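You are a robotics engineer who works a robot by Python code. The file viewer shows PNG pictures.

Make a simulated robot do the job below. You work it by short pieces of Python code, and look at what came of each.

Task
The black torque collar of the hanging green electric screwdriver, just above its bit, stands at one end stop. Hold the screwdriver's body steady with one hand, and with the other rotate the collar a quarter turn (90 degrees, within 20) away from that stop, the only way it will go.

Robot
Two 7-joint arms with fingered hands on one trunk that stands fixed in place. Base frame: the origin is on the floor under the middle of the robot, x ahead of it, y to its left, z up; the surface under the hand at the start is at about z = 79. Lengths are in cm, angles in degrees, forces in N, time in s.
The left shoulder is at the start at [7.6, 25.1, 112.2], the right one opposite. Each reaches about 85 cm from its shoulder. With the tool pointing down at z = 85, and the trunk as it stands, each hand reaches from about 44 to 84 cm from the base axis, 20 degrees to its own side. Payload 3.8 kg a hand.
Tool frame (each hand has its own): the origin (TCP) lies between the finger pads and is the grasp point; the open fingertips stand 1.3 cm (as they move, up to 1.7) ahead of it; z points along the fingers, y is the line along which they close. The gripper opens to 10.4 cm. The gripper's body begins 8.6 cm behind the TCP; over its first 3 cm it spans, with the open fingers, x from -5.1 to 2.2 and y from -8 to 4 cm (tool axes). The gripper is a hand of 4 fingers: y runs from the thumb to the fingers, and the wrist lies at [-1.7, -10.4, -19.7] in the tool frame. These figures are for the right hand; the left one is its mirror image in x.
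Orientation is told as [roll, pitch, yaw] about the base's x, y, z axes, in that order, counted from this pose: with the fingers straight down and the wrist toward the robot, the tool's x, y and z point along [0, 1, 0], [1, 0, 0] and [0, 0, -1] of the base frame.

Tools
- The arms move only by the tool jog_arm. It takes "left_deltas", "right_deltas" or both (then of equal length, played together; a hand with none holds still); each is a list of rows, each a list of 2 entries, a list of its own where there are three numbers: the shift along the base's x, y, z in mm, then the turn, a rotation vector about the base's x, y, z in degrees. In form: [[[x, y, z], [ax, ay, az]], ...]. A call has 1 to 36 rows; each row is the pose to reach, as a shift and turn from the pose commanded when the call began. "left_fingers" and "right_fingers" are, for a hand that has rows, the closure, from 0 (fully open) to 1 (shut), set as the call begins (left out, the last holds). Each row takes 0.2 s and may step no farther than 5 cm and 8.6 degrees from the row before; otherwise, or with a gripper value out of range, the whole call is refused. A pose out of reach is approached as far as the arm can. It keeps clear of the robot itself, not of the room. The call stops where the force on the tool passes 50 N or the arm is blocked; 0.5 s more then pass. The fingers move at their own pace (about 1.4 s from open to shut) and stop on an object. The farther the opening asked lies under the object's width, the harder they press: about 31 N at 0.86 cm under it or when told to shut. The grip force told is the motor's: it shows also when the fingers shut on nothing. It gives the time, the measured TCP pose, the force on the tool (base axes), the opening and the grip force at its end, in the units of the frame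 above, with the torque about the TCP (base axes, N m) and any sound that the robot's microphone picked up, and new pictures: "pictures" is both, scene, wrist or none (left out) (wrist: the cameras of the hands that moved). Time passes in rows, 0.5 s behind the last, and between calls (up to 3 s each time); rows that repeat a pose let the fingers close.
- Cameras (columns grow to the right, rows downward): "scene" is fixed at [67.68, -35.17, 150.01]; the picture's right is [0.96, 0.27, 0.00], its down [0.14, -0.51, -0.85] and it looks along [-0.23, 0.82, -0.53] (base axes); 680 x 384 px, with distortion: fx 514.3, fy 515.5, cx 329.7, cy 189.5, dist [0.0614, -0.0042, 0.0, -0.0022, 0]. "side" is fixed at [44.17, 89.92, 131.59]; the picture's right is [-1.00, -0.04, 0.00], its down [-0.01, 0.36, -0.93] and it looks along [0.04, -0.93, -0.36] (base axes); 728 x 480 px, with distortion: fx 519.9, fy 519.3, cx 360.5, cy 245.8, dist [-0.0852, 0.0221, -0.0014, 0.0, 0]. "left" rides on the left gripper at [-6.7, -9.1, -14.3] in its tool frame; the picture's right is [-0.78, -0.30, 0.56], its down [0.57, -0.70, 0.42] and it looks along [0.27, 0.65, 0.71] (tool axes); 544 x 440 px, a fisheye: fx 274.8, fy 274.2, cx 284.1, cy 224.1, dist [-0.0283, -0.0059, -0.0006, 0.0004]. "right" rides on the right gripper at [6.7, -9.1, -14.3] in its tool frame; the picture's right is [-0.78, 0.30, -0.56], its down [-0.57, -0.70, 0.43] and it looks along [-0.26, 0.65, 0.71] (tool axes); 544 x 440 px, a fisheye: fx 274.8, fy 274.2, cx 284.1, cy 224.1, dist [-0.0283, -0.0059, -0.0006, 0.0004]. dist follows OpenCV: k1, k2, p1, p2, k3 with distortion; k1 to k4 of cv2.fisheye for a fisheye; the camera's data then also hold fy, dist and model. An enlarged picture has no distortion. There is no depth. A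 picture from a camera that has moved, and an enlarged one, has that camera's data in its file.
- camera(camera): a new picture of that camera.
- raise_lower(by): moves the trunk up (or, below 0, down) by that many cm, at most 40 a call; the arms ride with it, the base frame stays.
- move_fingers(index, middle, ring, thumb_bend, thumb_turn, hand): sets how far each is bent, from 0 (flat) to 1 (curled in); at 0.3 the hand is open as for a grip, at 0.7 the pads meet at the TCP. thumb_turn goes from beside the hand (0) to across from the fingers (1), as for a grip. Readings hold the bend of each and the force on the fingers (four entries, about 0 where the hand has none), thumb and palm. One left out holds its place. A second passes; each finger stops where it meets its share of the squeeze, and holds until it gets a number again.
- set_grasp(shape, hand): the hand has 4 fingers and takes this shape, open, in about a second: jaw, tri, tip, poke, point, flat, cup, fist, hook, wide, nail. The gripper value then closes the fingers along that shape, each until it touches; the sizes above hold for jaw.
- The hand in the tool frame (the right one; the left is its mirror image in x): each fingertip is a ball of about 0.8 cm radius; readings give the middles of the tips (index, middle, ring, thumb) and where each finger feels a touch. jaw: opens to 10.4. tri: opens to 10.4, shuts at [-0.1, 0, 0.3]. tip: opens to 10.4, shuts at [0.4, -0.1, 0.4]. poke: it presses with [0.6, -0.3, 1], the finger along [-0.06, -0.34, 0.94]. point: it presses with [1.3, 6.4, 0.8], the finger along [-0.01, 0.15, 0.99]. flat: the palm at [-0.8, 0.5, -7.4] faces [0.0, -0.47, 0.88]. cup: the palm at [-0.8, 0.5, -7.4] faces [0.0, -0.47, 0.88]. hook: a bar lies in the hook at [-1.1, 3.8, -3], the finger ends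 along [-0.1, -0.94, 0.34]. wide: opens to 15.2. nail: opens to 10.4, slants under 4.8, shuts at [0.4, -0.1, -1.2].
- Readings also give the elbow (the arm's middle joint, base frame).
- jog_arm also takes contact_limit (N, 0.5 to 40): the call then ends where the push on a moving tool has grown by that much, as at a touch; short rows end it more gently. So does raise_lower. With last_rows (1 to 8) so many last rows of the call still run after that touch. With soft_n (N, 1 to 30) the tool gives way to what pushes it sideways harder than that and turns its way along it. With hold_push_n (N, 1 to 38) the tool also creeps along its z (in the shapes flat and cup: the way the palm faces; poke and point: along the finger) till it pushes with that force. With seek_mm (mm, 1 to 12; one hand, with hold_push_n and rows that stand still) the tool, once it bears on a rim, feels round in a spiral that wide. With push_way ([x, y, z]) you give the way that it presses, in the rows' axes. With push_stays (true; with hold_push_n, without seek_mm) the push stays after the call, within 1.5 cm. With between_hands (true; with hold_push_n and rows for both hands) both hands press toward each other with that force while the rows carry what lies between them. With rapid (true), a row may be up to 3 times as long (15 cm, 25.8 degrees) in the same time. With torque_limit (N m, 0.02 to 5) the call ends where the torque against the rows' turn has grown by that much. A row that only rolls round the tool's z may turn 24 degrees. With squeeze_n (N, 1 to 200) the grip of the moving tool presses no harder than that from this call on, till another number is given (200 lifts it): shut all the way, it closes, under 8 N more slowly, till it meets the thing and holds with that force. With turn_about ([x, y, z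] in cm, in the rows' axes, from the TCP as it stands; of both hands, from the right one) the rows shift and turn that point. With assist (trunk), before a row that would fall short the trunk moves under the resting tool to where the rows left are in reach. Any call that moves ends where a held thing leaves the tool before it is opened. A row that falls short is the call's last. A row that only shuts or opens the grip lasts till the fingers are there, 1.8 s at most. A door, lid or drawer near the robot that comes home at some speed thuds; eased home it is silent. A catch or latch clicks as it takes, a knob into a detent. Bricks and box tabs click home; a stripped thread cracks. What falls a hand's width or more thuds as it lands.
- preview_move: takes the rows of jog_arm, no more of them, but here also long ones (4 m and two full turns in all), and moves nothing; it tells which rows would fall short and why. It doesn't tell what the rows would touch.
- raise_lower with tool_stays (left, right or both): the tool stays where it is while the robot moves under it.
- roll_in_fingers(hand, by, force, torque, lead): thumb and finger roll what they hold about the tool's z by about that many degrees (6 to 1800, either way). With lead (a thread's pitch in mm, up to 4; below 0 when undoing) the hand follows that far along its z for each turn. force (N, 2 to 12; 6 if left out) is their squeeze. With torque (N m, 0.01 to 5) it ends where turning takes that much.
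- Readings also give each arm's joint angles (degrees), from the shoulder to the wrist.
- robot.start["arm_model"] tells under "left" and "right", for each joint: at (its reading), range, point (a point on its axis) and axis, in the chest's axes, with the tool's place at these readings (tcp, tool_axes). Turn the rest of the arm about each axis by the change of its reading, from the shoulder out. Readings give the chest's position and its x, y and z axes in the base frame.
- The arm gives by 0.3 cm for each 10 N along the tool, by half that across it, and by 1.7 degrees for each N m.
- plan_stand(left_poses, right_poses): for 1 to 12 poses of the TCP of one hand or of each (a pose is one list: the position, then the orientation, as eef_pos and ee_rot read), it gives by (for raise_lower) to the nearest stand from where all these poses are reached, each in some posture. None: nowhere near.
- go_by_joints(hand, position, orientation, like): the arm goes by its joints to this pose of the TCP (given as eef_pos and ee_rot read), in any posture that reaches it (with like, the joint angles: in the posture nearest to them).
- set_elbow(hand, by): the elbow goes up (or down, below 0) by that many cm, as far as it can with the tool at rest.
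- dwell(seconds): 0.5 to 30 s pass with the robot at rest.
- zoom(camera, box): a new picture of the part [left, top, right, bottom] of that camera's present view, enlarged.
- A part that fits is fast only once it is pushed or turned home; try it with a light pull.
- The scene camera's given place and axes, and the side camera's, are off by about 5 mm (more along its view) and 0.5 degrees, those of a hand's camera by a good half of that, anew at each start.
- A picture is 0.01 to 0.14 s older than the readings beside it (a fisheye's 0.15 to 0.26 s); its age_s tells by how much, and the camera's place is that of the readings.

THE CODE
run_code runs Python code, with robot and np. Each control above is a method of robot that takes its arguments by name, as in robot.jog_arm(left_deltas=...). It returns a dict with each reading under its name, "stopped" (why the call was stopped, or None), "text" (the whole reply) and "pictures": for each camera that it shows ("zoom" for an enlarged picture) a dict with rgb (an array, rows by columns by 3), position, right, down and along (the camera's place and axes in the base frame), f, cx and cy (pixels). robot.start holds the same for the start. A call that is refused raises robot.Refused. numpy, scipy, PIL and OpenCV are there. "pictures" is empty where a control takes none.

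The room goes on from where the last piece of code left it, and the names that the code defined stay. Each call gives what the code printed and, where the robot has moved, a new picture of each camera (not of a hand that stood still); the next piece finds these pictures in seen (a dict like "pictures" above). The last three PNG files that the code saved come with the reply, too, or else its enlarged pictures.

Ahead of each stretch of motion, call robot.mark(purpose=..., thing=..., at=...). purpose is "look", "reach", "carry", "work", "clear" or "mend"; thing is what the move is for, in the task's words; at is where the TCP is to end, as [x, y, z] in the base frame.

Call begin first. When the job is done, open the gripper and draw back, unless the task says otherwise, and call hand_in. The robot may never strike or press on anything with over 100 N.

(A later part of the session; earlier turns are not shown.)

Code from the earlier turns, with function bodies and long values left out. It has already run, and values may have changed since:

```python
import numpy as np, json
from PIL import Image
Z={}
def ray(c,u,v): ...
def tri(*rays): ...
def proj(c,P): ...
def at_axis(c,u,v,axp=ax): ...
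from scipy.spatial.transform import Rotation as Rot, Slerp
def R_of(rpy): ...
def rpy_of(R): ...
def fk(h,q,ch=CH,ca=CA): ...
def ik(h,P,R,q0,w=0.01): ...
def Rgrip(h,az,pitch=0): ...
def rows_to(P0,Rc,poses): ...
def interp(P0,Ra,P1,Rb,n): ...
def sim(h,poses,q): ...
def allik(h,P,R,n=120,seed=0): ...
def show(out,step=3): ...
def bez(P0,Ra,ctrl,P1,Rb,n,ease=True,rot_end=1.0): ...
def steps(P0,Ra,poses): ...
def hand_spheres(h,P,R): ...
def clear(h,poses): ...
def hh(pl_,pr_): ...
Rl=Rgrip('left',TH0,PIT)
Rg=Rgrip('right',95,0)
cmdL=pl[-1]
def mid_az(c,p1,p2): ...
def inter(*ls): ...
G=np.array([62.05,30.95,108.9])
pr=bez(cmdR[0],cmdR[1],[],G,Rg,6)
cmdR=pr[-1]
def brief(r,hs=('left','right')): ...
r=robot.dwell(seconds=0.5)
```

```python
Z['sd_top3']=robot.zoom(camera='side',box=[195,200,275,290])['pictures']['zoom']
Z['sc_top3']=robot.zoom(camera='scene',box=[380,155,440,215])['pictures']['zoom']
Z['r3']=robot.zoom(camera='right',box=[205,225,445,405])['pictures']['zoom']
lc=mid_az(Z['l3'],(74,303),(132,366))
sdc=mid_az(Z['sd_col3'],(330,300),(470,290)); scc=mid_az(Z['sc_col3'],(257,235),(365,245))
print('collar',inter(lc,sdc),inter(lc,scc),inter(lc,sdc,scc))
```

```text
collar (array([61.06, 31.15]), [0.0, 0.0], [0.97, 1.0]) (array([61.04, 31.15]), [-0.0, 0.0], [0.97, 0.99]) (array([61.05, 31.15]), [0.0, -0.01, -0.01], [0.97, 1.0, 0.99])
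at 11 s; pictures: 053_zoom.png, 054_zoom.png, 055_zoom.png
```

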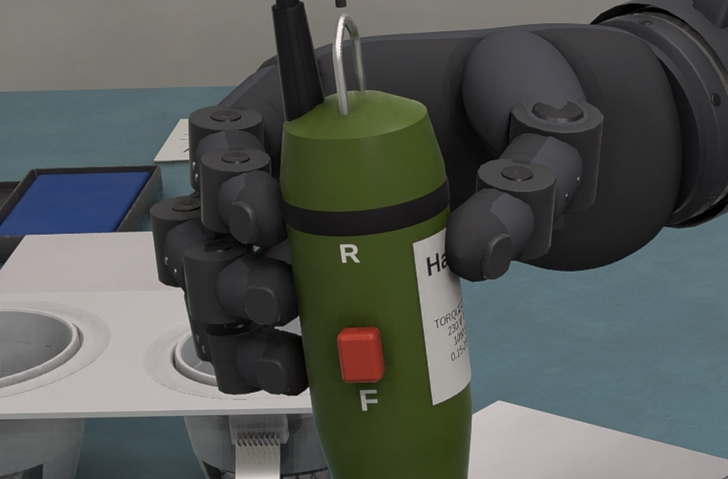

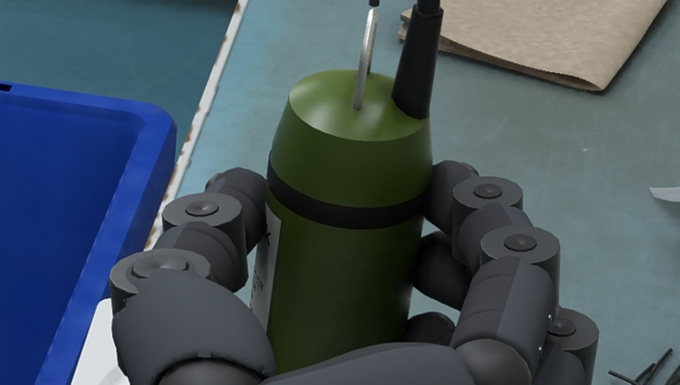

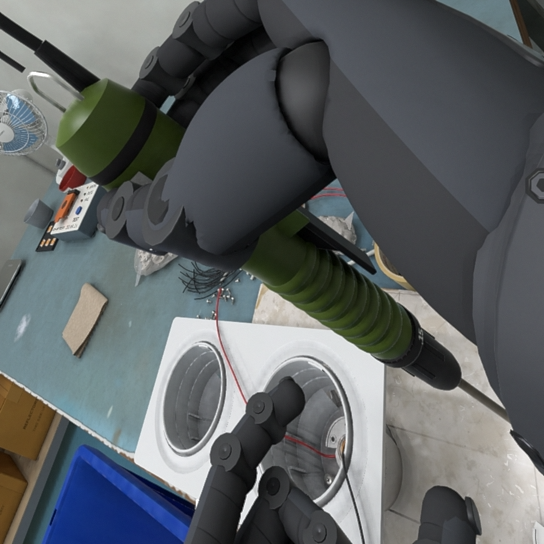

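```python
lt=mid_az(Z['l3t'],(205,253),(322,322)) if False else None
sdt=mid_az(Z['sd_top3'],(285,215),(449,198)); sct=mid_az(Z['sc_top3'],(267,180),(430,198))
Pm=np.array(r['right_eef_pos']);Rm=R_of(r['right_ee_rot'])
felt=Pm+Rm@np.array([0.5,-0.45,0.2]);print('felt',felt)
for nm,(o,d,h) in (('side',sdt),('scene',sct)):
    t=(felt[1]-o[1])/d[1];print(nm,'x at felt y',(o+t*d),'r',t*np.sin(h))
print('band z',at_axis(Z['sd_top3'],285,215,felt[:2]),at_axis(Z['sd_top3'],449,198,felt[:2]))
tips=[Pm+Rm@np.array(p) for p in r['right_fingertips']]
print(np.array(tips));print(proj(Z['sd_top3'],tips))
Pl=np.array(r['left_eef_pos']);Rlm=R_of(r['left_ee_rot'])
ltips=[Pl+Rlm@np.array(p) for p in r['left_fingertips']]
print(np.array(ltips));print(proj(Z['sd_col3'],ltips));print(proj(Z['r3'],ltips))
rc=mid_az(Z['r3'],(445,350),(426,381));print(inter(lc,rc))
rt=mid_az(Z['r3'],(152,105),(104,185));o,d,h=rt;t=(felt[1]-o[1])/d[1];print('right cam top',o+t*d,t*np.sin(h))
o,d,h=rc;t=(31.15-o[1])/d[1];print('right cam collar',o+t*d,t*np.sin(h))
for u,v in [(54,335),(74,303),(132,366),(143,233),(206,314)]: print('L',u,v,at_axis(Z['l3'],u,v,np.array([61,31.15])))
for u,v in [(310,170),(461,145),(338,345),(472,330),(358,380),(455,372)]: print('S',u,v,at_axis(Z['sd_col3'],u,v,np.array([61.05,31.15])))
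```

```text
felt [ 61.36  31.09 109.6 ]
side x at felt y [61.76 31.09] r 1.8564914204513403
scene x at felt y [61.85 31.09] r 1.873724401324853
band z (np.float64(109.57), np.float64(2.24)) (np.float64(109.64), np.float64(-1.46))
[[ 63.6   31.48 109.91]
 [ 63.56  31.51 108.03]
 [ 63.62  31.06 106.02]
 [ 58.93  30.97 109.1 ]]
[[282.68 196.03]
 [291.89 272.48]
 [303.05 344.27]
 [491.67 224.12]]
[[56.95 36.54 93.94]
 [50.93 33.59 93.72]
 [49.3  33.59 92.21]
 [54.93 29.03 93.01]]
[[ 589.29  261.32]
 [1064.45  158.79]
 [1184.71  253.62]
 [ 827.54   18.03]]
[[297.39 399.66]
 [333.12 599.3 ]
 [354.77 671.25]
 [459.74 518.01]]
(array([60.24, 30.94]), [0.0, 0.0], [0.93, 0.85])
right cam top [61.22 31.09] 1.7489515228799462
right cam collar [60.33 31.15] 0.8622655640020097
L 54 335 (np.float64(88.41), np.float64(0.72))
L 74 303 (np.float64(89.54), np.float64(0.95))
L 132 366 (np.float64(89.71), np.float64(-0.98))
L 143 233 (np.float64(92.36), np.float64(1.06))
L 206 314 (np.float64(92.23), np.float64(-1.12))
S 310 170 (np.float64(91.84), np.float64(1.12))
S 461 145 (np.float64(91.91), np.float64(-1.03))
S 338 345 (np.float64(88.79), np.float64(0.96))
S 472 330 (np.float64(88.72), np.float64(-0.97))
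S 358 380 (np.float64(88.13), np.float64(0.73))
S 455 372 (np.float64(88.02), np.float64(-0.67))
at 11 s; pictures: none, as the robot has not moved
```

```python
CC=np.array([60.55,31.05,90.7])
off=np.array(r['left_eef_pos'])-cmdL[0];print('offset',off)
TL=CC-Rl@np.array([-0.33,0,0.35])
robot.mark(purpose='reach',thing='torque collar',at=[float(x) for x in TL])
pl=bez(cmdL[0],cmdL[1],[],TL-off*0.7,Rl,6)
r=robot.jog_arm(left_deltas=rows_to(cmdL[0],cmdL[1],pl),left_fingers=0.5);cmdL=pl[-1]
brief(r);print(TL)
Z['l4']=robot.zoom(camera='left',box=[240,200,380,340])['pictures']['zoom']
Z['sd4']=robot.zoom(camera='side',box=[215,340,305,400])['pictures']['zoom']
Z['sc4']=robot.zoom(camera='scene',box=[360,245,440,305])['pictures']['zoom']
```

```text
offset [-0.06 -0.11  0.06]
stopped None t 12.7 ['right_touch: [[0.89, 1.39, 0.28], [-1.16, 1.28, 0.24], [-3.17, 1.14, 0.15], [0.07, -2.26, 0.36]]']
left {'eef_pos': [60.08, 31.05, 90.59], 'ee_rot': [-69.7, -0.2, 78.0], 'force': [-0.6, 0.3, 0.6], 'ft_torque': [0.02, 0.01, -0.02], 'opening': 5.15, 'finger_force': 0.0, 'finger forces': [0.0, 0.0, 0.0, 0.0, 0.1, 0.0], 'fingertips': [[-1.03, 3.34, 0.32], [1.09, -0.34, -4.6], [3.03, -0.68, -5.5], [0.02, -3.56, 0.22]], 'joint angles': [16.9, 21.6, -15.6, 122.1, -29.7, -70.9, 125.1], 'elbow': [14.92, 36.46, 82.45]}
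right {'eef_pos': [61.82, 30.93, 109.1], 'ee_rot': [89.9, 0.2, 4.9], 'force': [0.9, -0.1, 1.6], 'ft_torque': [0.01, -0.02, 0.0], 'opening': 2.46, 'finger_force': 25.0, 'finger forces': [13.8, 7.8, 3.3, 0.1, 24.9, 0.0], 'fingertips': [[0.82, 1.82, 0.39], [-1.06, 1.79, 0.43], [-3.07, 1.82, -0.02], [-0.01, -2.88, 0.29]], 'joint angles': [80.8, -13.5, -68.1, 56.0, -146.7, 11.9, -63.4], 'elbow': [37.19, -14.96, 103.7]}
[60.12 31.14 90.51]
at 13 s; pictures: scene, left, side, 057_zoom.png, 058_zoom.png, 059_zoom.png
```

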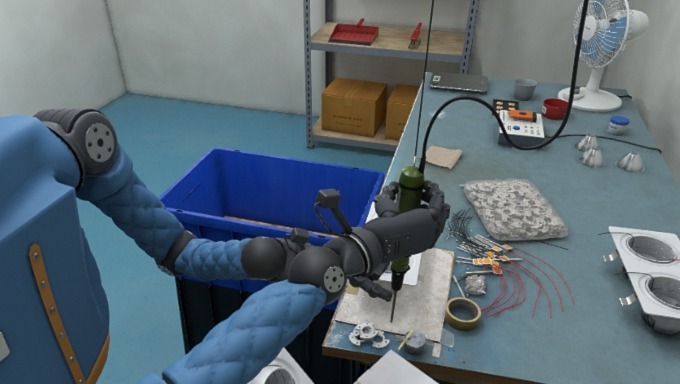

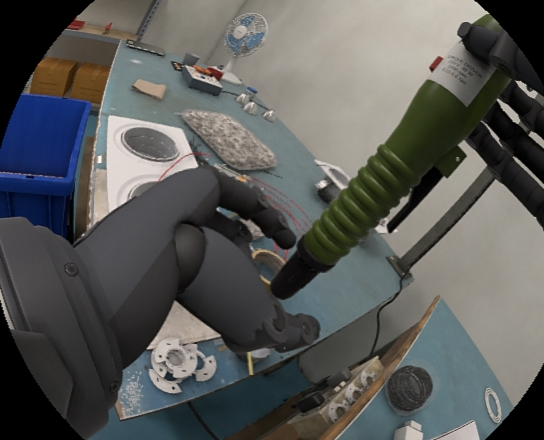

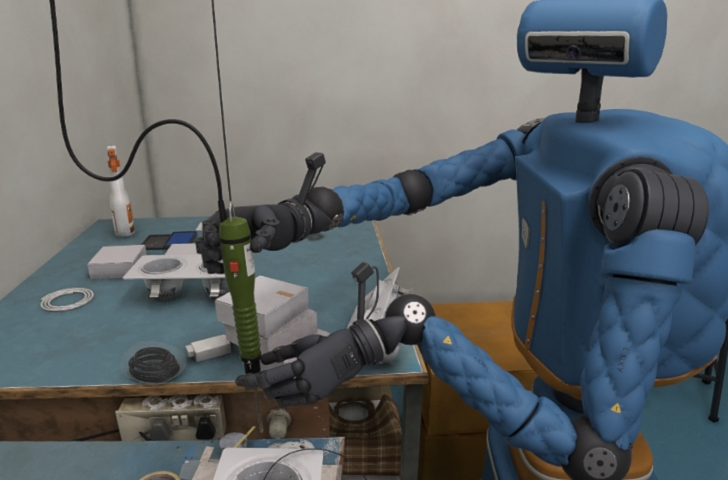

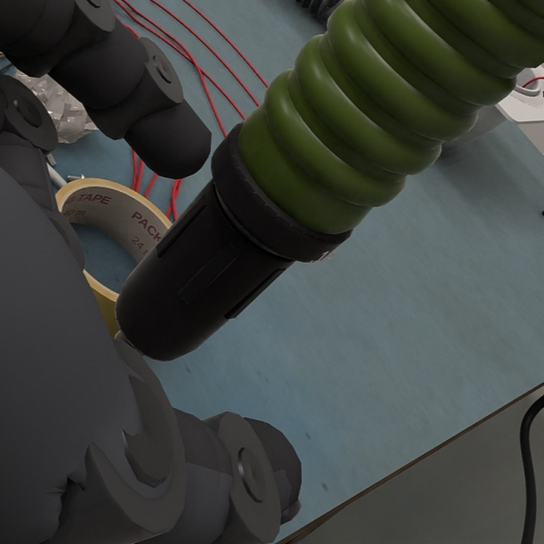

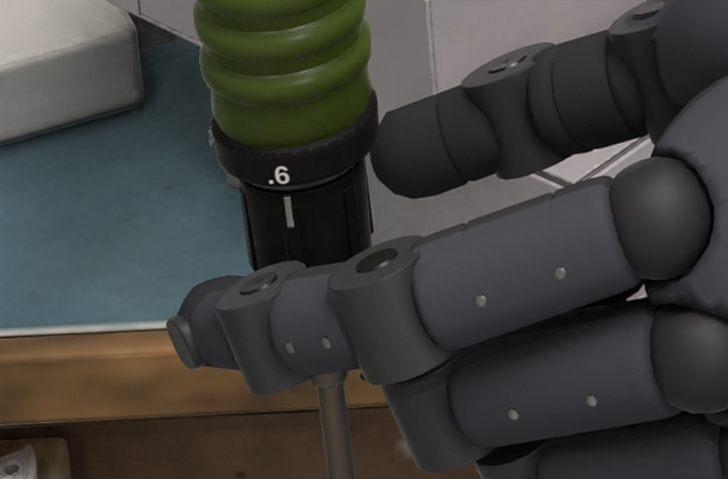

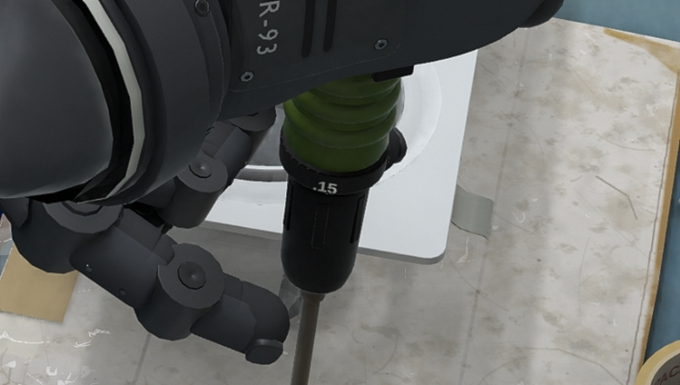

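```python
r=robot.jog_arm(left_deltas=[[[0,0,0],[0,0,0]]]*3,left_fingers=1.0,squeeze_n=20)
brief(r);print(r.get('left_touch'))
```

```text
stopped None t 15.8 ['left_touch: [[-0.94, 1.41, 0.49], -, -, [0.01, -0.47, 0.41]]', 'right_touch: [[0.83, 1.44, 0.36], [-1.08, 1.32, 0.35], [-3.05, 1.18, 0.24], [-0.02, -2.31, 0.34]]']
left {'eef_pos': [60.06, 31.08, 90.57], 'ee_rot': [-69.7, 0.0, 78.0], 'force': [-0.1, 0.7, 0.0], 'ft_torque': [-0.11, -0.01, 0.02], 'opening': 1.65, 'finger_force': 20.0, 'finger forces': [18.4, 0.0, 0.1, 0.1, 17.1, 0.1], 'fingertips': [[-0.82, 1.83, 0.38], [0.99, -0.36, -5.4], [2.96, -0.69, -6.2], [0.0, -0.95, 0.23]], 'joint angles': [16.9, 21.5, -15.4, 122.1, -29.5, -71.1, 125.1], 'elbow': [14.92, 36.46, 82.45]}
right {'eef_pos': [61.97, 30.9, 108.95], 'ee_rot': [89.9, 0.2, 4.9], 'force': [-1.2, -1.4, 0.9], 'ft_torque': [-0.05, -0.01, -0.08], 'opening': 2.45, 'finger_force': 25.0, 'finger forces': [13.7, 7.5, 3.8, 0.0, 25.4, 0.0], 'fingertips': [[0.82, 1.82, 0.39], [-1.06, 1.79, 0.43], [-3.05, 1.88, 0.12], [-0.01, -2.88, 0.29]], 'joint angles': [80.8, -13.4, -68.0, 56.1, -146.7, 12.0, -63.4], 'elbow': [37.19, -14.96, 103.7]}
[[-0.94, 1.41, 0.49], None, None, [0.01, -0.47, 0.41]]
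at 16 s; pictures: scene, left, side
```

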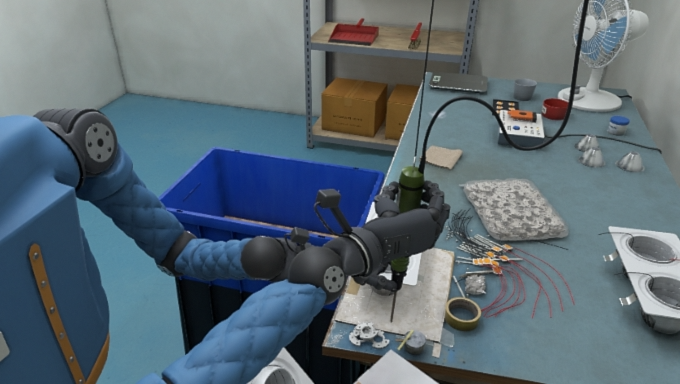

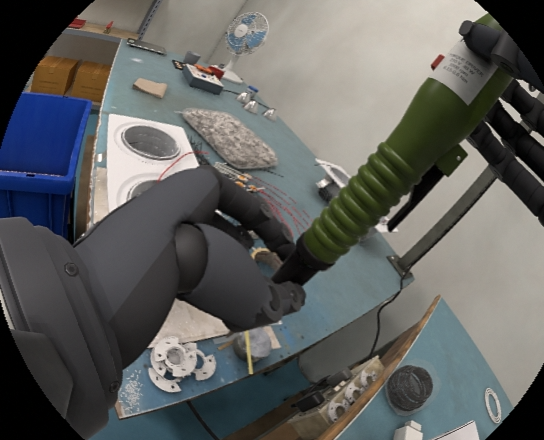

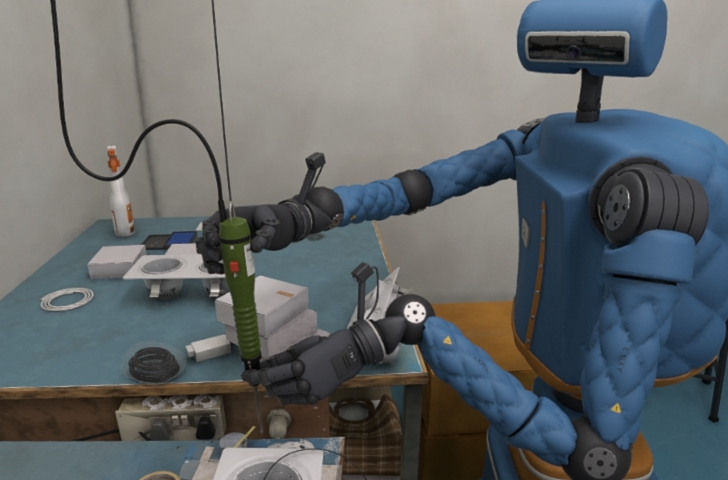

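```python
Pl=np.array(r['left_eef_pos']);Rlm=R_of(r['left_ee_rot'])
Pm=np.array(r['right_eef_pos']);Rm=R_of(r['right_ee_rot'])
pc_tool=np.array([-0.45,0.46,0.4])
pc=Pl+Rlm@pc_tool; top=Pm+Rm@np.array([0.5,-0.45,0.28])
AX=(top-pc)/np.linalg.norm(top-pc);print(pc,top,AX)
Z['sd5']=robot.zoom(camera='side',box=[215,340,305,400])['pictures']['zoom']
def turn_poses(cmd,total,n):
    piv=cmd[0]+cmd[1]@pc_tool;out=[]
    for u in np.linspace(0,1,n+1)[1:]:
        t=u*u*(3-2*u)*0.6+0.4*u
        Q=Rot.from_rotvec(AX*np.radians(total*t)).as_matrix()
        out.append((piv+Q@(cmd[0]-piv),Q@cmd[1]))
    return out
pl=turn_poses(cmdL,-92,22);print(steps(*cmdL,pl))
pv=robot.preview_move(left_deltas=rows_to(*cmdL,pl));print(pv['text']);assert 'every row is in reach' in pv['text']
R_before=Rlm
robot.mark(purpose='work',thing='torque collar',at=[float(x) for x in pl[-1][0]])
r=robot.jog_arm(left_deltas=rows_to(*cmdL,pl),torque_limit=0.35)
print(r['text'])
print('turned',Rot.from_matrix(R_of(r['left_ee_rot'])@R_before.T).as_rotvec(degrees=True))
Z['sd6']=robot.zoom(camera='side',box=[215,340,305,400])['pictures']['zoom']
Z['sc6']=robot.zoom(camera='scene',box=[370,255,430,300])['pictures']['zoom']
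```

```text
[60.68 31.42 90.85] [ 61.5   31.14 109.45] [ 0.04 -0.01  1.  ]
(np.float64(0.06554114618515024), np.float64(5.425995492111193))
every row is in reach
left fingertips at the last pose, as now bent (base frame): [[62.0, 30.9, 91.1], [61.5, 37.5, 91.2], [61.4, 38.9, 89.7], [59.4, 32.0, 90.6]]
t: 21.3
left_eef_pos: [60.43, 31.94, 90.37]
left_ee_rot: [-72.4, 3.2, -14.0]
left_force: [0.6, -0.4, 0.1]
left_ft_torque: [0.02, 0.09, -0.01]
left_opening: 1.64
left_finger_force: 19.7
left_shape: tip
left_bend: [0.62, 1.0, 1.0, 0.67, 1.0]
left_finger forces: [17.5, 0.0, 0.0, 0.0, 17.4, 0.0]
left_fingertips: [[-0.82, 1.83, 0.38], [1.12, -0.14, -5.76], [3.03, -0.47, -6.39], [0.0, -0.95, 0.23]]
left_touch: [[-0.88, 1.33, 0.38], -, -, [-0.07, -0.48, 0.42]]
left_joint angles: [98.8, 53.4, -127.6, 58.2, 19.1, 62.9, 144.4]
left_elbow: [28.81, 49.46, 110.28]
right_eef_pos: [61.93, 31.0, 109.22]
right_ee_rot: [89.7, 0.0, 4.9]
right_force: [0.0, -1.0, 0.1]
right_ft_torque: [-0.05, -0.02, -0.02]
right_opening: 2.43
right_finger_force: 25.1
right_shape: jaw
right_bend: [0.62, 0.62, 0.62, 0.6, 1.0]
right_finger forces: [13.5, 8.1, 3.8, 0.1, 25.5, 0.0]
right_fingertips: [[0.82, 1.82, 0.39], [-1.06, 1.79, 0.43], [-3.05, 1.88, 0.12], [-0.01, -2.88, 0.29]]
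right_touch: [[0.92, 1.38, 0.25], [-1.09, 1.29, 0.35], [-3.07, 1.19, 0.21], [-0.01, -2.34, 0.27]]
right_joint angles: [80.7, -13.4, -67.7, 56.4, -147.0, 12.4, -63.4]
right_elbow: [37.1, -14.86, 103.51]
left joints allow a turn about the tool's z of: [30.0, -20.0]
trunk travel left (down, up): [-27.5, 48.1]
chest position: [6.19, 0.2, 112.34]
chest axes: [[0.9879, -0.0003, -0.1552], [0.0, 1.0, -0.0019], [0.1552, 0.0019, 0.9879]]
turned [ -4.45   1.43 -91.88]
at 21 s; pictures: scene, left, side, 063_zoom.png, 066_zoom.png, 067_zoom.png
```

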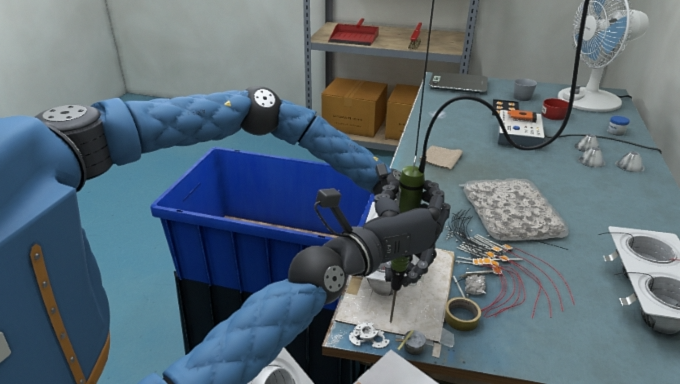

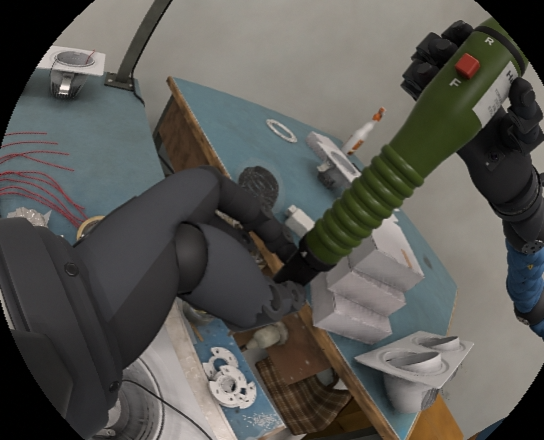

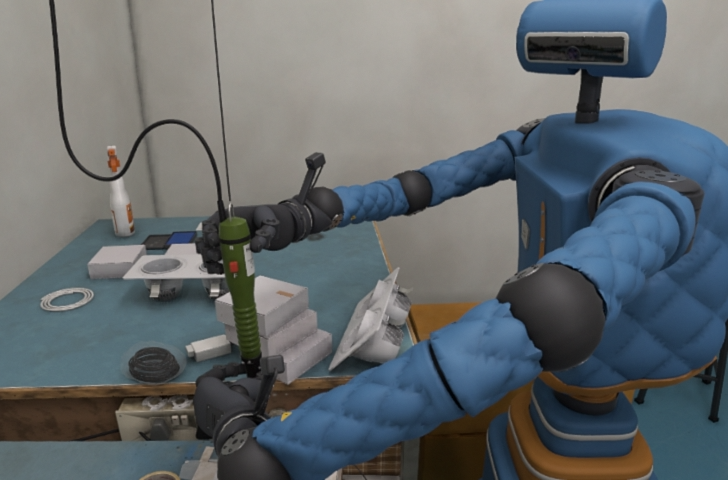

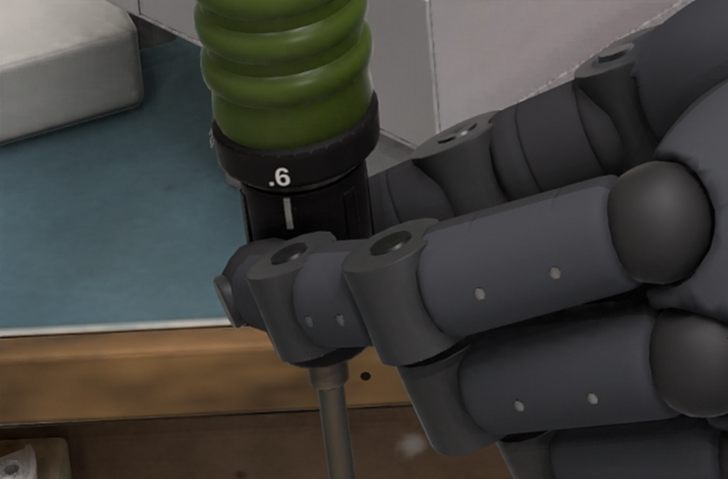

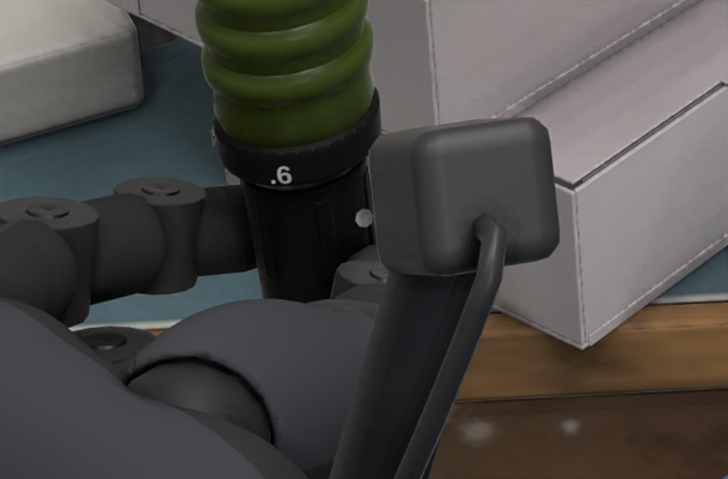

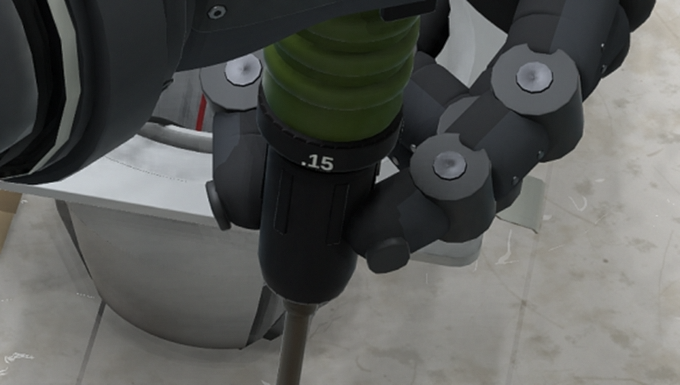

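```python
cmdL=pl[-1]
Z['l6']=robot.zoom(camera='left',box=[262,225,342,305])['pictures']['zoom']
Z['sc6b']=robot.zoom(camera='scene',box=[385,266,415,292])['pictures']['zoom']
Z['r6']=robot.zoom(camera='right',box=[390,345,445,400])['pictures']['zoom']
def bright(c,name,g=0.5):
    im=(255*(c['rgb']/255.)**g).astype(np.uint8);Image.fromarray(im).save(name)
bright(Z['l6'],'l6.png');bright(Z['sc6b'],'sc6b.png');bright(Z['r6'],'r6.png')
```

```text
at 21 s; pictures: l6.png, sc6b.png, r6.png
```

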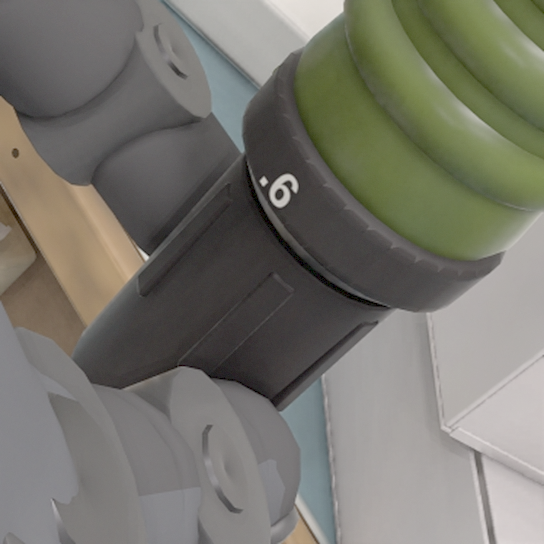

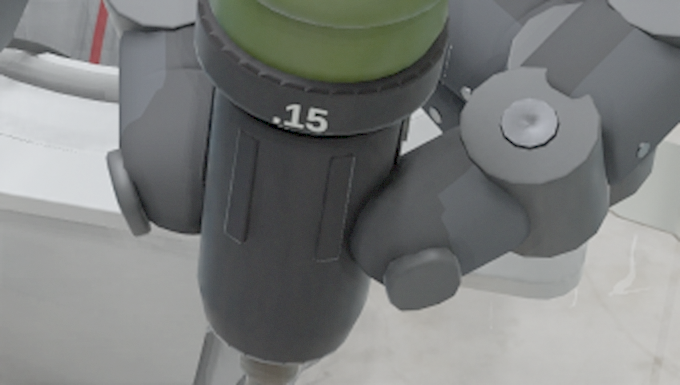

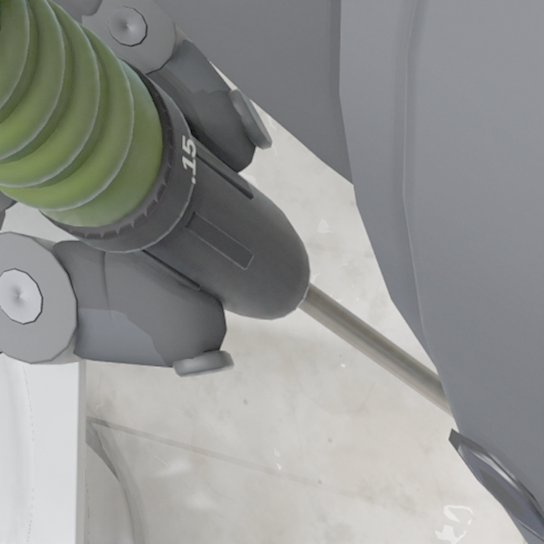

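```python
Rend=Rot.from_rotvec([0,0,np.radians(22)]).as_matrix()@cmdL[1]
endL=np.array([52.,44.,100.])
pl=bez(cmdL[0],cmdL[1],[cmdL[0]-7*cmdL[1][:,2]+np.array([-1.2,0,0.5])],endL,Rend,10)
print(steps(*cmdL,pl),clear('left',pl))
pv=robot.preview_move(left_deltas=rows_to(*cmdL,pl));print(pv['text']);assert 'every row is in reach' in pv['text']
robot.mark(purpose='clear',thing='torque collar',at=[float(x) for x in endL])
r=robot.jog_arm(left_deltas=[[[0,0,0],[0,0,0]]],left_fingers=0.45)
brief(r,('left',));assert r['left_opening']>4
r=robot.jog_arm(left_deltas=rows_to(*cmdL,pl),left_fingers=0.0);cmdL=pl[-1]
brief(r)
Z['sc7']=robot.zoom(camera='scene',box=[380,262,420,296])['pictures']['zoom'];bright(Z['sc7'],'sc7.png',0.6)
Z['sd7']=robot.zoom(camera='side',box=[225,345,280,395])['pictures']['zoom'];bright(Z['sd7'],'sd7.png',0.6)
```

```text
(np.float64(2.4310273921586063), np.float64(2.833600000000004)) (array([1.9, 1.8, 2.1, 2.8, 3. , 4.4, 6. , 7.5, 8.9, 9.9]), array([85.8, 86.4, 87.1, 88.1, 89.2, 90.5, 91.9, 93.2, 94.3, 95.1]))
every row is in reach
left fingertips at the last pose, as now bent (base frame): [[53.8, 43.5, 100.6], [51.0, 49.5, 100.8], [50.4, 50.7, 99.2], [51.0, 43.5, 100.1]]
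stopped None t 23.1 ['right_touch: [[0.92, 1.43, 0.27], [-1.05, 1.31, 0.32], [-3.14, 1.21, 0.15], [0.06, -2.36, 0.36]]']
left {'eef_pos': [60.41, 31.99, 90.37], 'ee_rot': [-72.5, 3.1, -14.0], 'force': [0.3, 0.0, 0.4], 'ft_torque': [-0.03, -0.02, -0.01], 'opening': 5.87, 'finger_force': 0.1, 'finger forces': [0.0, 0.0, 0.0, 0.0, 0.0, 0.0], 'fingertips': [[-1.02, 3.64, 0.48], [1.11, -0.46, -4.65], [3.0, -0.71, -5.41], [0.05, -3.64, 0.33]], 'joint angles': [98.7, 53.5, -127.5, 58.2, 19.2, 62.9, 144.1], 'elbow': [28.74, 49.64, 110.11]}
stopped None t 26.1 ['right_touch: [[0.95, 1.44, 0.29], [-1.19, 1.33, 0.34], [-3.05, 1.2, 0.22], [-0.05, -2.29, 0.31]]']
left {'eef_pos': [51.95, 43.8, 100.09], 'ee_rot': [-72.4, 3.1, 8.1], 'force': [0.8, 0.2, 0.1], 'ft_torque': [-0.03, 0.0, 0.01], 'opening': 10.01, 'finger_force': 0.0, 'finger forces': [0.1, 0.0, 0.0, 0.1, 0.1, 0.1], 'fingertips': [[-1.24, 5.62, 0.4], [1.11, -0.46, -4.65], [3.0, -0.71, -5.41], [0.09, -5.89, 0.1]], 'joint angles': [114.4, 91.2, -118.2, 89.5, -10.4, 44.4, 169.9], 'elbow': [9.58, 57.44, 111.57]}
right {'eef_pos': [61.92, 31.01, 109.22], 'ee_rot': [89.8, 0.1, 4.8], 'force': [0.7, -0.2, 1.2], 'ft_torque': [0.02, -0.01, 0.03], 'opening': 2.43, 'finger_force': 24.9, 'finger forces': [13.9, 8.3, 3.5, 0.0, 25.6, 0.1], 'fingertips': [[0.79, 1.88, 0.41], [-1.06, 1.79, 0.43], [-3.05, 1.88, 0.12], [-0.01, -2.88, 0.29]], 'joint angles': [80.6, -13.5, -68.3, 55.7, -146.5, 11.4, -63.5], 'elbow': [37.17, -15.05, 104.11]}
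at 26 s; pictures: scene, left, side, sc7.png, sd7.png
```

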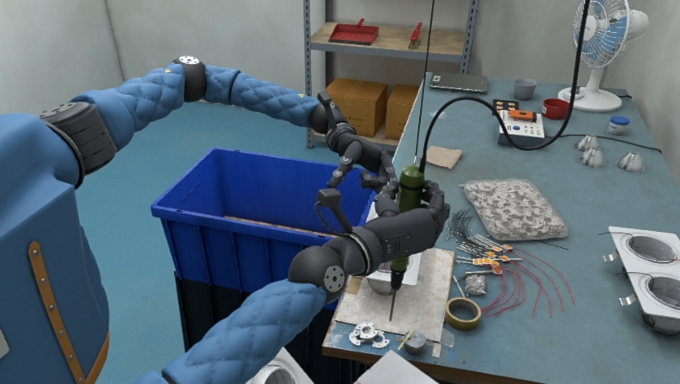

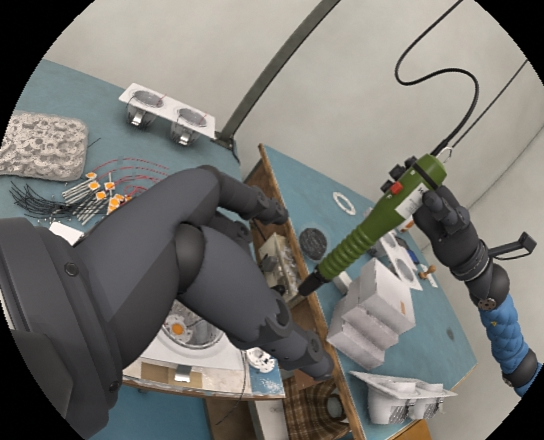

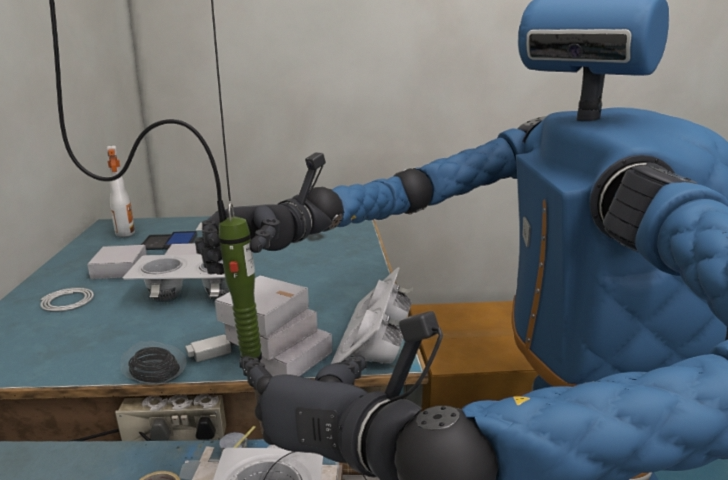

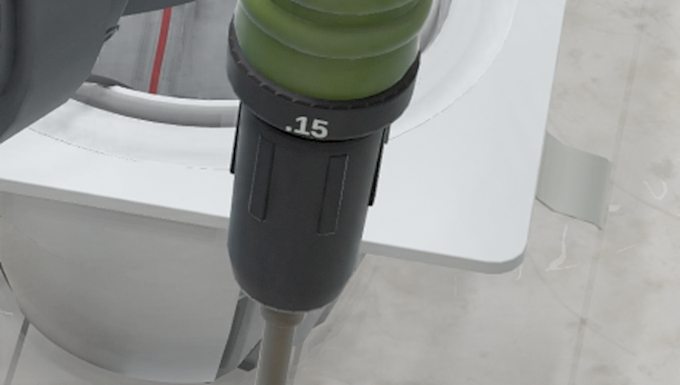

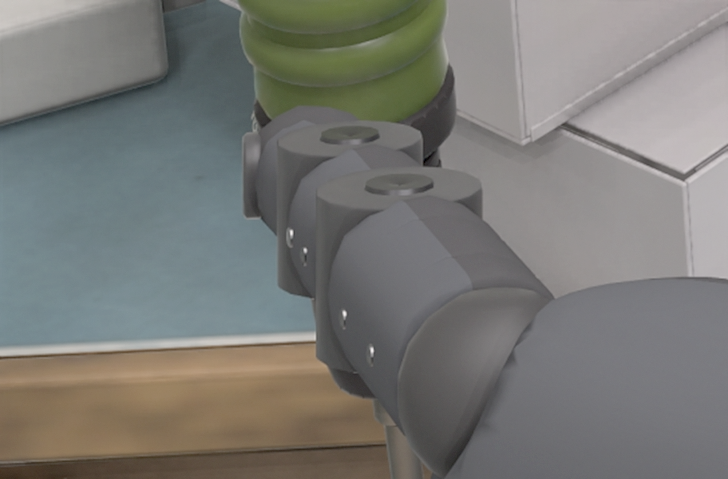

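```python
endR=np.array([60.,17.5,111.])
pr=bez(cmdR[0],cmdR[1],[cmdR[0]-8*cmdR[1][:,2]],endR,cmdR[1],8)
print(steps(*cmdR,pr),clear('right',pr))
pv=robot.preview_move(right_deltas=rows_to(*cmdR,pr));print(pv['text']);assert 'every row is in reach' in pv['text']
robot.mark(purpose='clear',thing="screwdriver's body",at=[float(x) for x in endR])
r=robot.jog_arm(right_deltas=[[[0,0,0],[0,0,0]]],right_fingers=0.2)
brief(r,('right',));assert r['right_opening']>7
r=robot.jog_arm(right_deltas=rows_to(*cmdR,pr),right_fingers=0.0);cmdR=pr[-1]
brief(r)
```

```text
(np.float64(2.2487021379234946), np.float64(0.0)) (array([ 2.9,  3.5,  4.6,  6. ,  7.5,  8.9, 10. , 10.7]), array([102.2, 102.3, 102.4, 102.7, 103.1, 103.6, 104. , 104.3]))
every row is in reach
right fingertips at the last pose, as now bent (base frame): [[61.7, 18.0, 112.0], [61.6, 18.0, 110.1], [61.6, 17.7, 108.1], [56.9, 17.5, 111.2]]
stopped None t 28.0 []
right {'eef_pos': [61.92, 31.0, 109.22], 'ee_rot': [89.8, 0.2, 4.8], 'force': [-0.6, -0.2, 0.2], 'ft_torque': [0.01, -0.03, 0.0], 'opening': 8.56, 'finger_force': 0.1, 'finger forces': [0.0, 0.0, 0.0, 0.1, 0.0, 0.1], 'fingertips': [[1.04, 4.97, 0.46], [-1.11, 4.94, 0.4], [-3.38, 4.89, -0.01], [-0.04, -5.09, 0.44]], 'joint angles': [80.5, -13.5, -68.3, 55.7, -146.5, 11.4, -63.4], 'elbow': [37.17, -15.05, 104.11]}
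stopped None t 30.0 []
left {'eef_pos': [51.95, 43.82, 100.11], 'ee_rot': [-72.3, 3.0, 8.2], 'force': [0.5, -0.9, 0.9], 'ft_torque': [0.0, 0.02, 0.01], 'opening': 10.01, 'finger_force': 0.1, 'finger forces': [0.0, 0.0, 0.0, 0.1, 0.0, 0.0], 'fingertips': [[-1.24, 5.62, 0.4], [1.11, -0.46, -4.65], [3.0, -0.71, -5.41], [0.09, -5.89, 0.1]], 'joint angles': [114.6, 91.4, -117.9, 89.5, -10.7, 44.6, 170.4], 'elbow': [9.67, 57.43, 111.46]}
right {'eef_pos': [59.72, 17.44, 111.3], 'ee_rot': [89.8, 0.2, 4.7], 'force': [0.2, -0.9, 0.3], 'ft_torque': [0.01, 0.01, 0.0], 'opening': 10.17, 'finger_force': 0.0, 'finger forces': [0.1, 0.0, 0.1, 0.0, 0.1, 0.0], 'fingertips': [[1.23, 5.93, 0.27], [-1.07, 6.06, 0.34], [-3.54, 5.97, -0.03], [-0.04, -6.01, 0.16]], 'joint angles': [77.8, 12.0, -66.4, 89.2, -146.1, 21.1, -57.4], 'elbow': [37.97, -29.01, 101.82]}
at 30 s; pictures: scene, right, side
```

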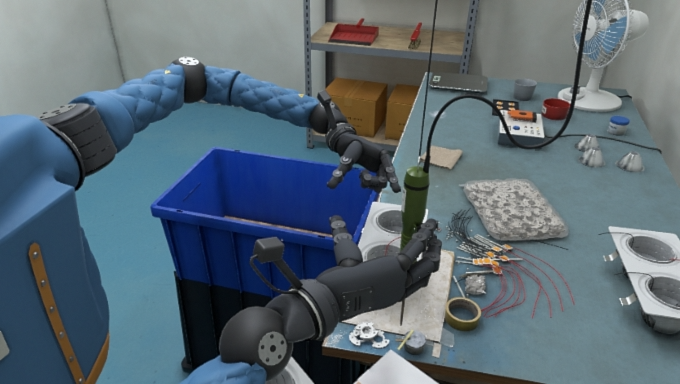

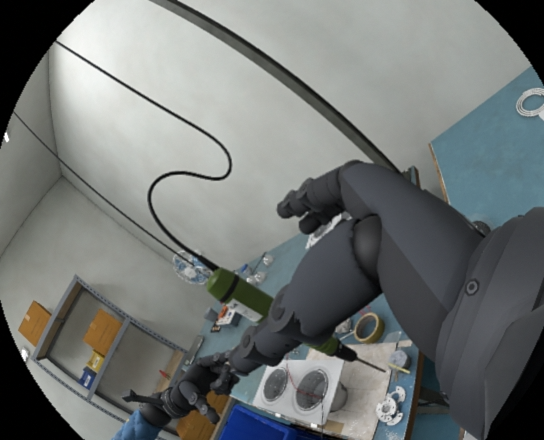

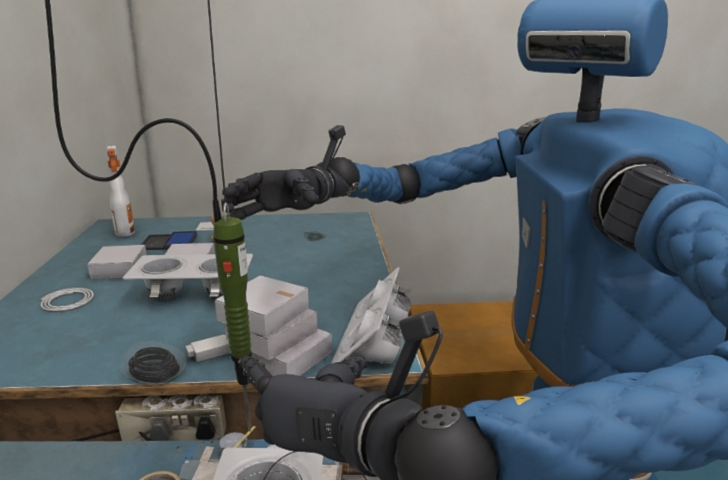

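```python
Z['l8']=robot.zoom(camera='left',box=[285,255,335,305])['pictures']['zoom'];bright(Z['l8'],'l8.png',0.55)
Z['r8']=robot.zoom(camera='right',box=[325,333,370,378])['pictures']['zoom'];bright(Z['r8'],'r8.png',0.55)
Z['sd8']=robot.zoom(camera='side',box=[190,205,280,330])['pictures']['zoom'];bright(Z['sd8'],'sd8.png',1.0)
```

```text
at 30 s; pictures: l8.png, r8.png, sd8.png
```

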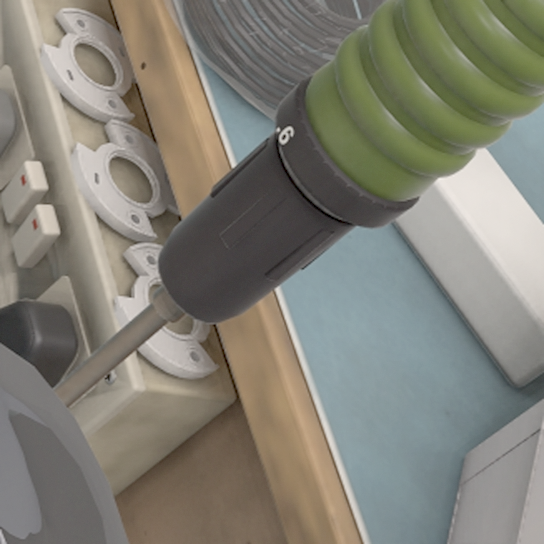

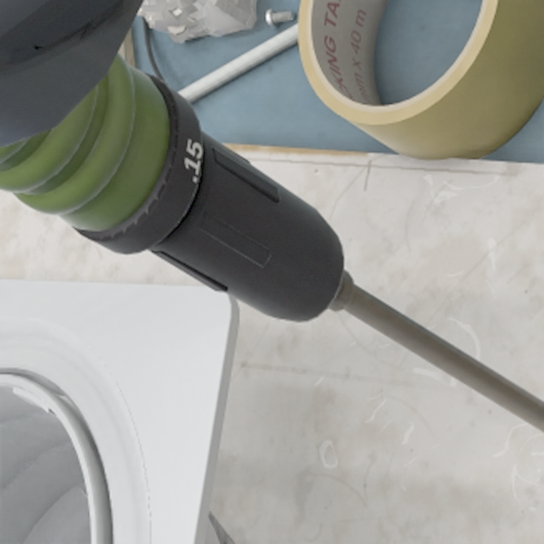

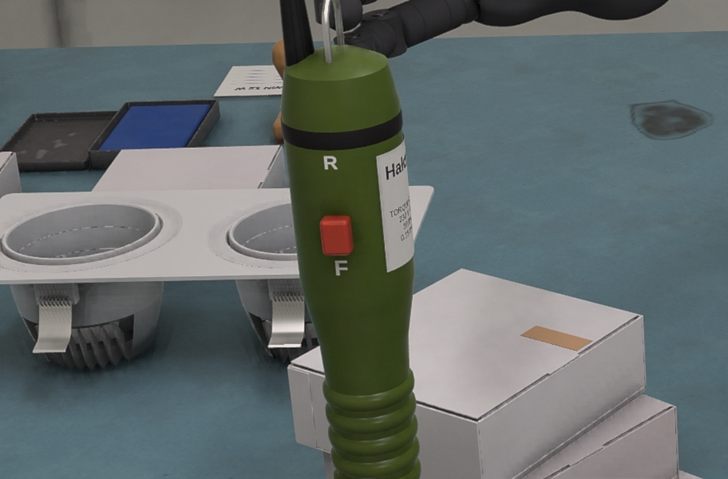

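Request:
hand_in()

```text
Handed in.
```

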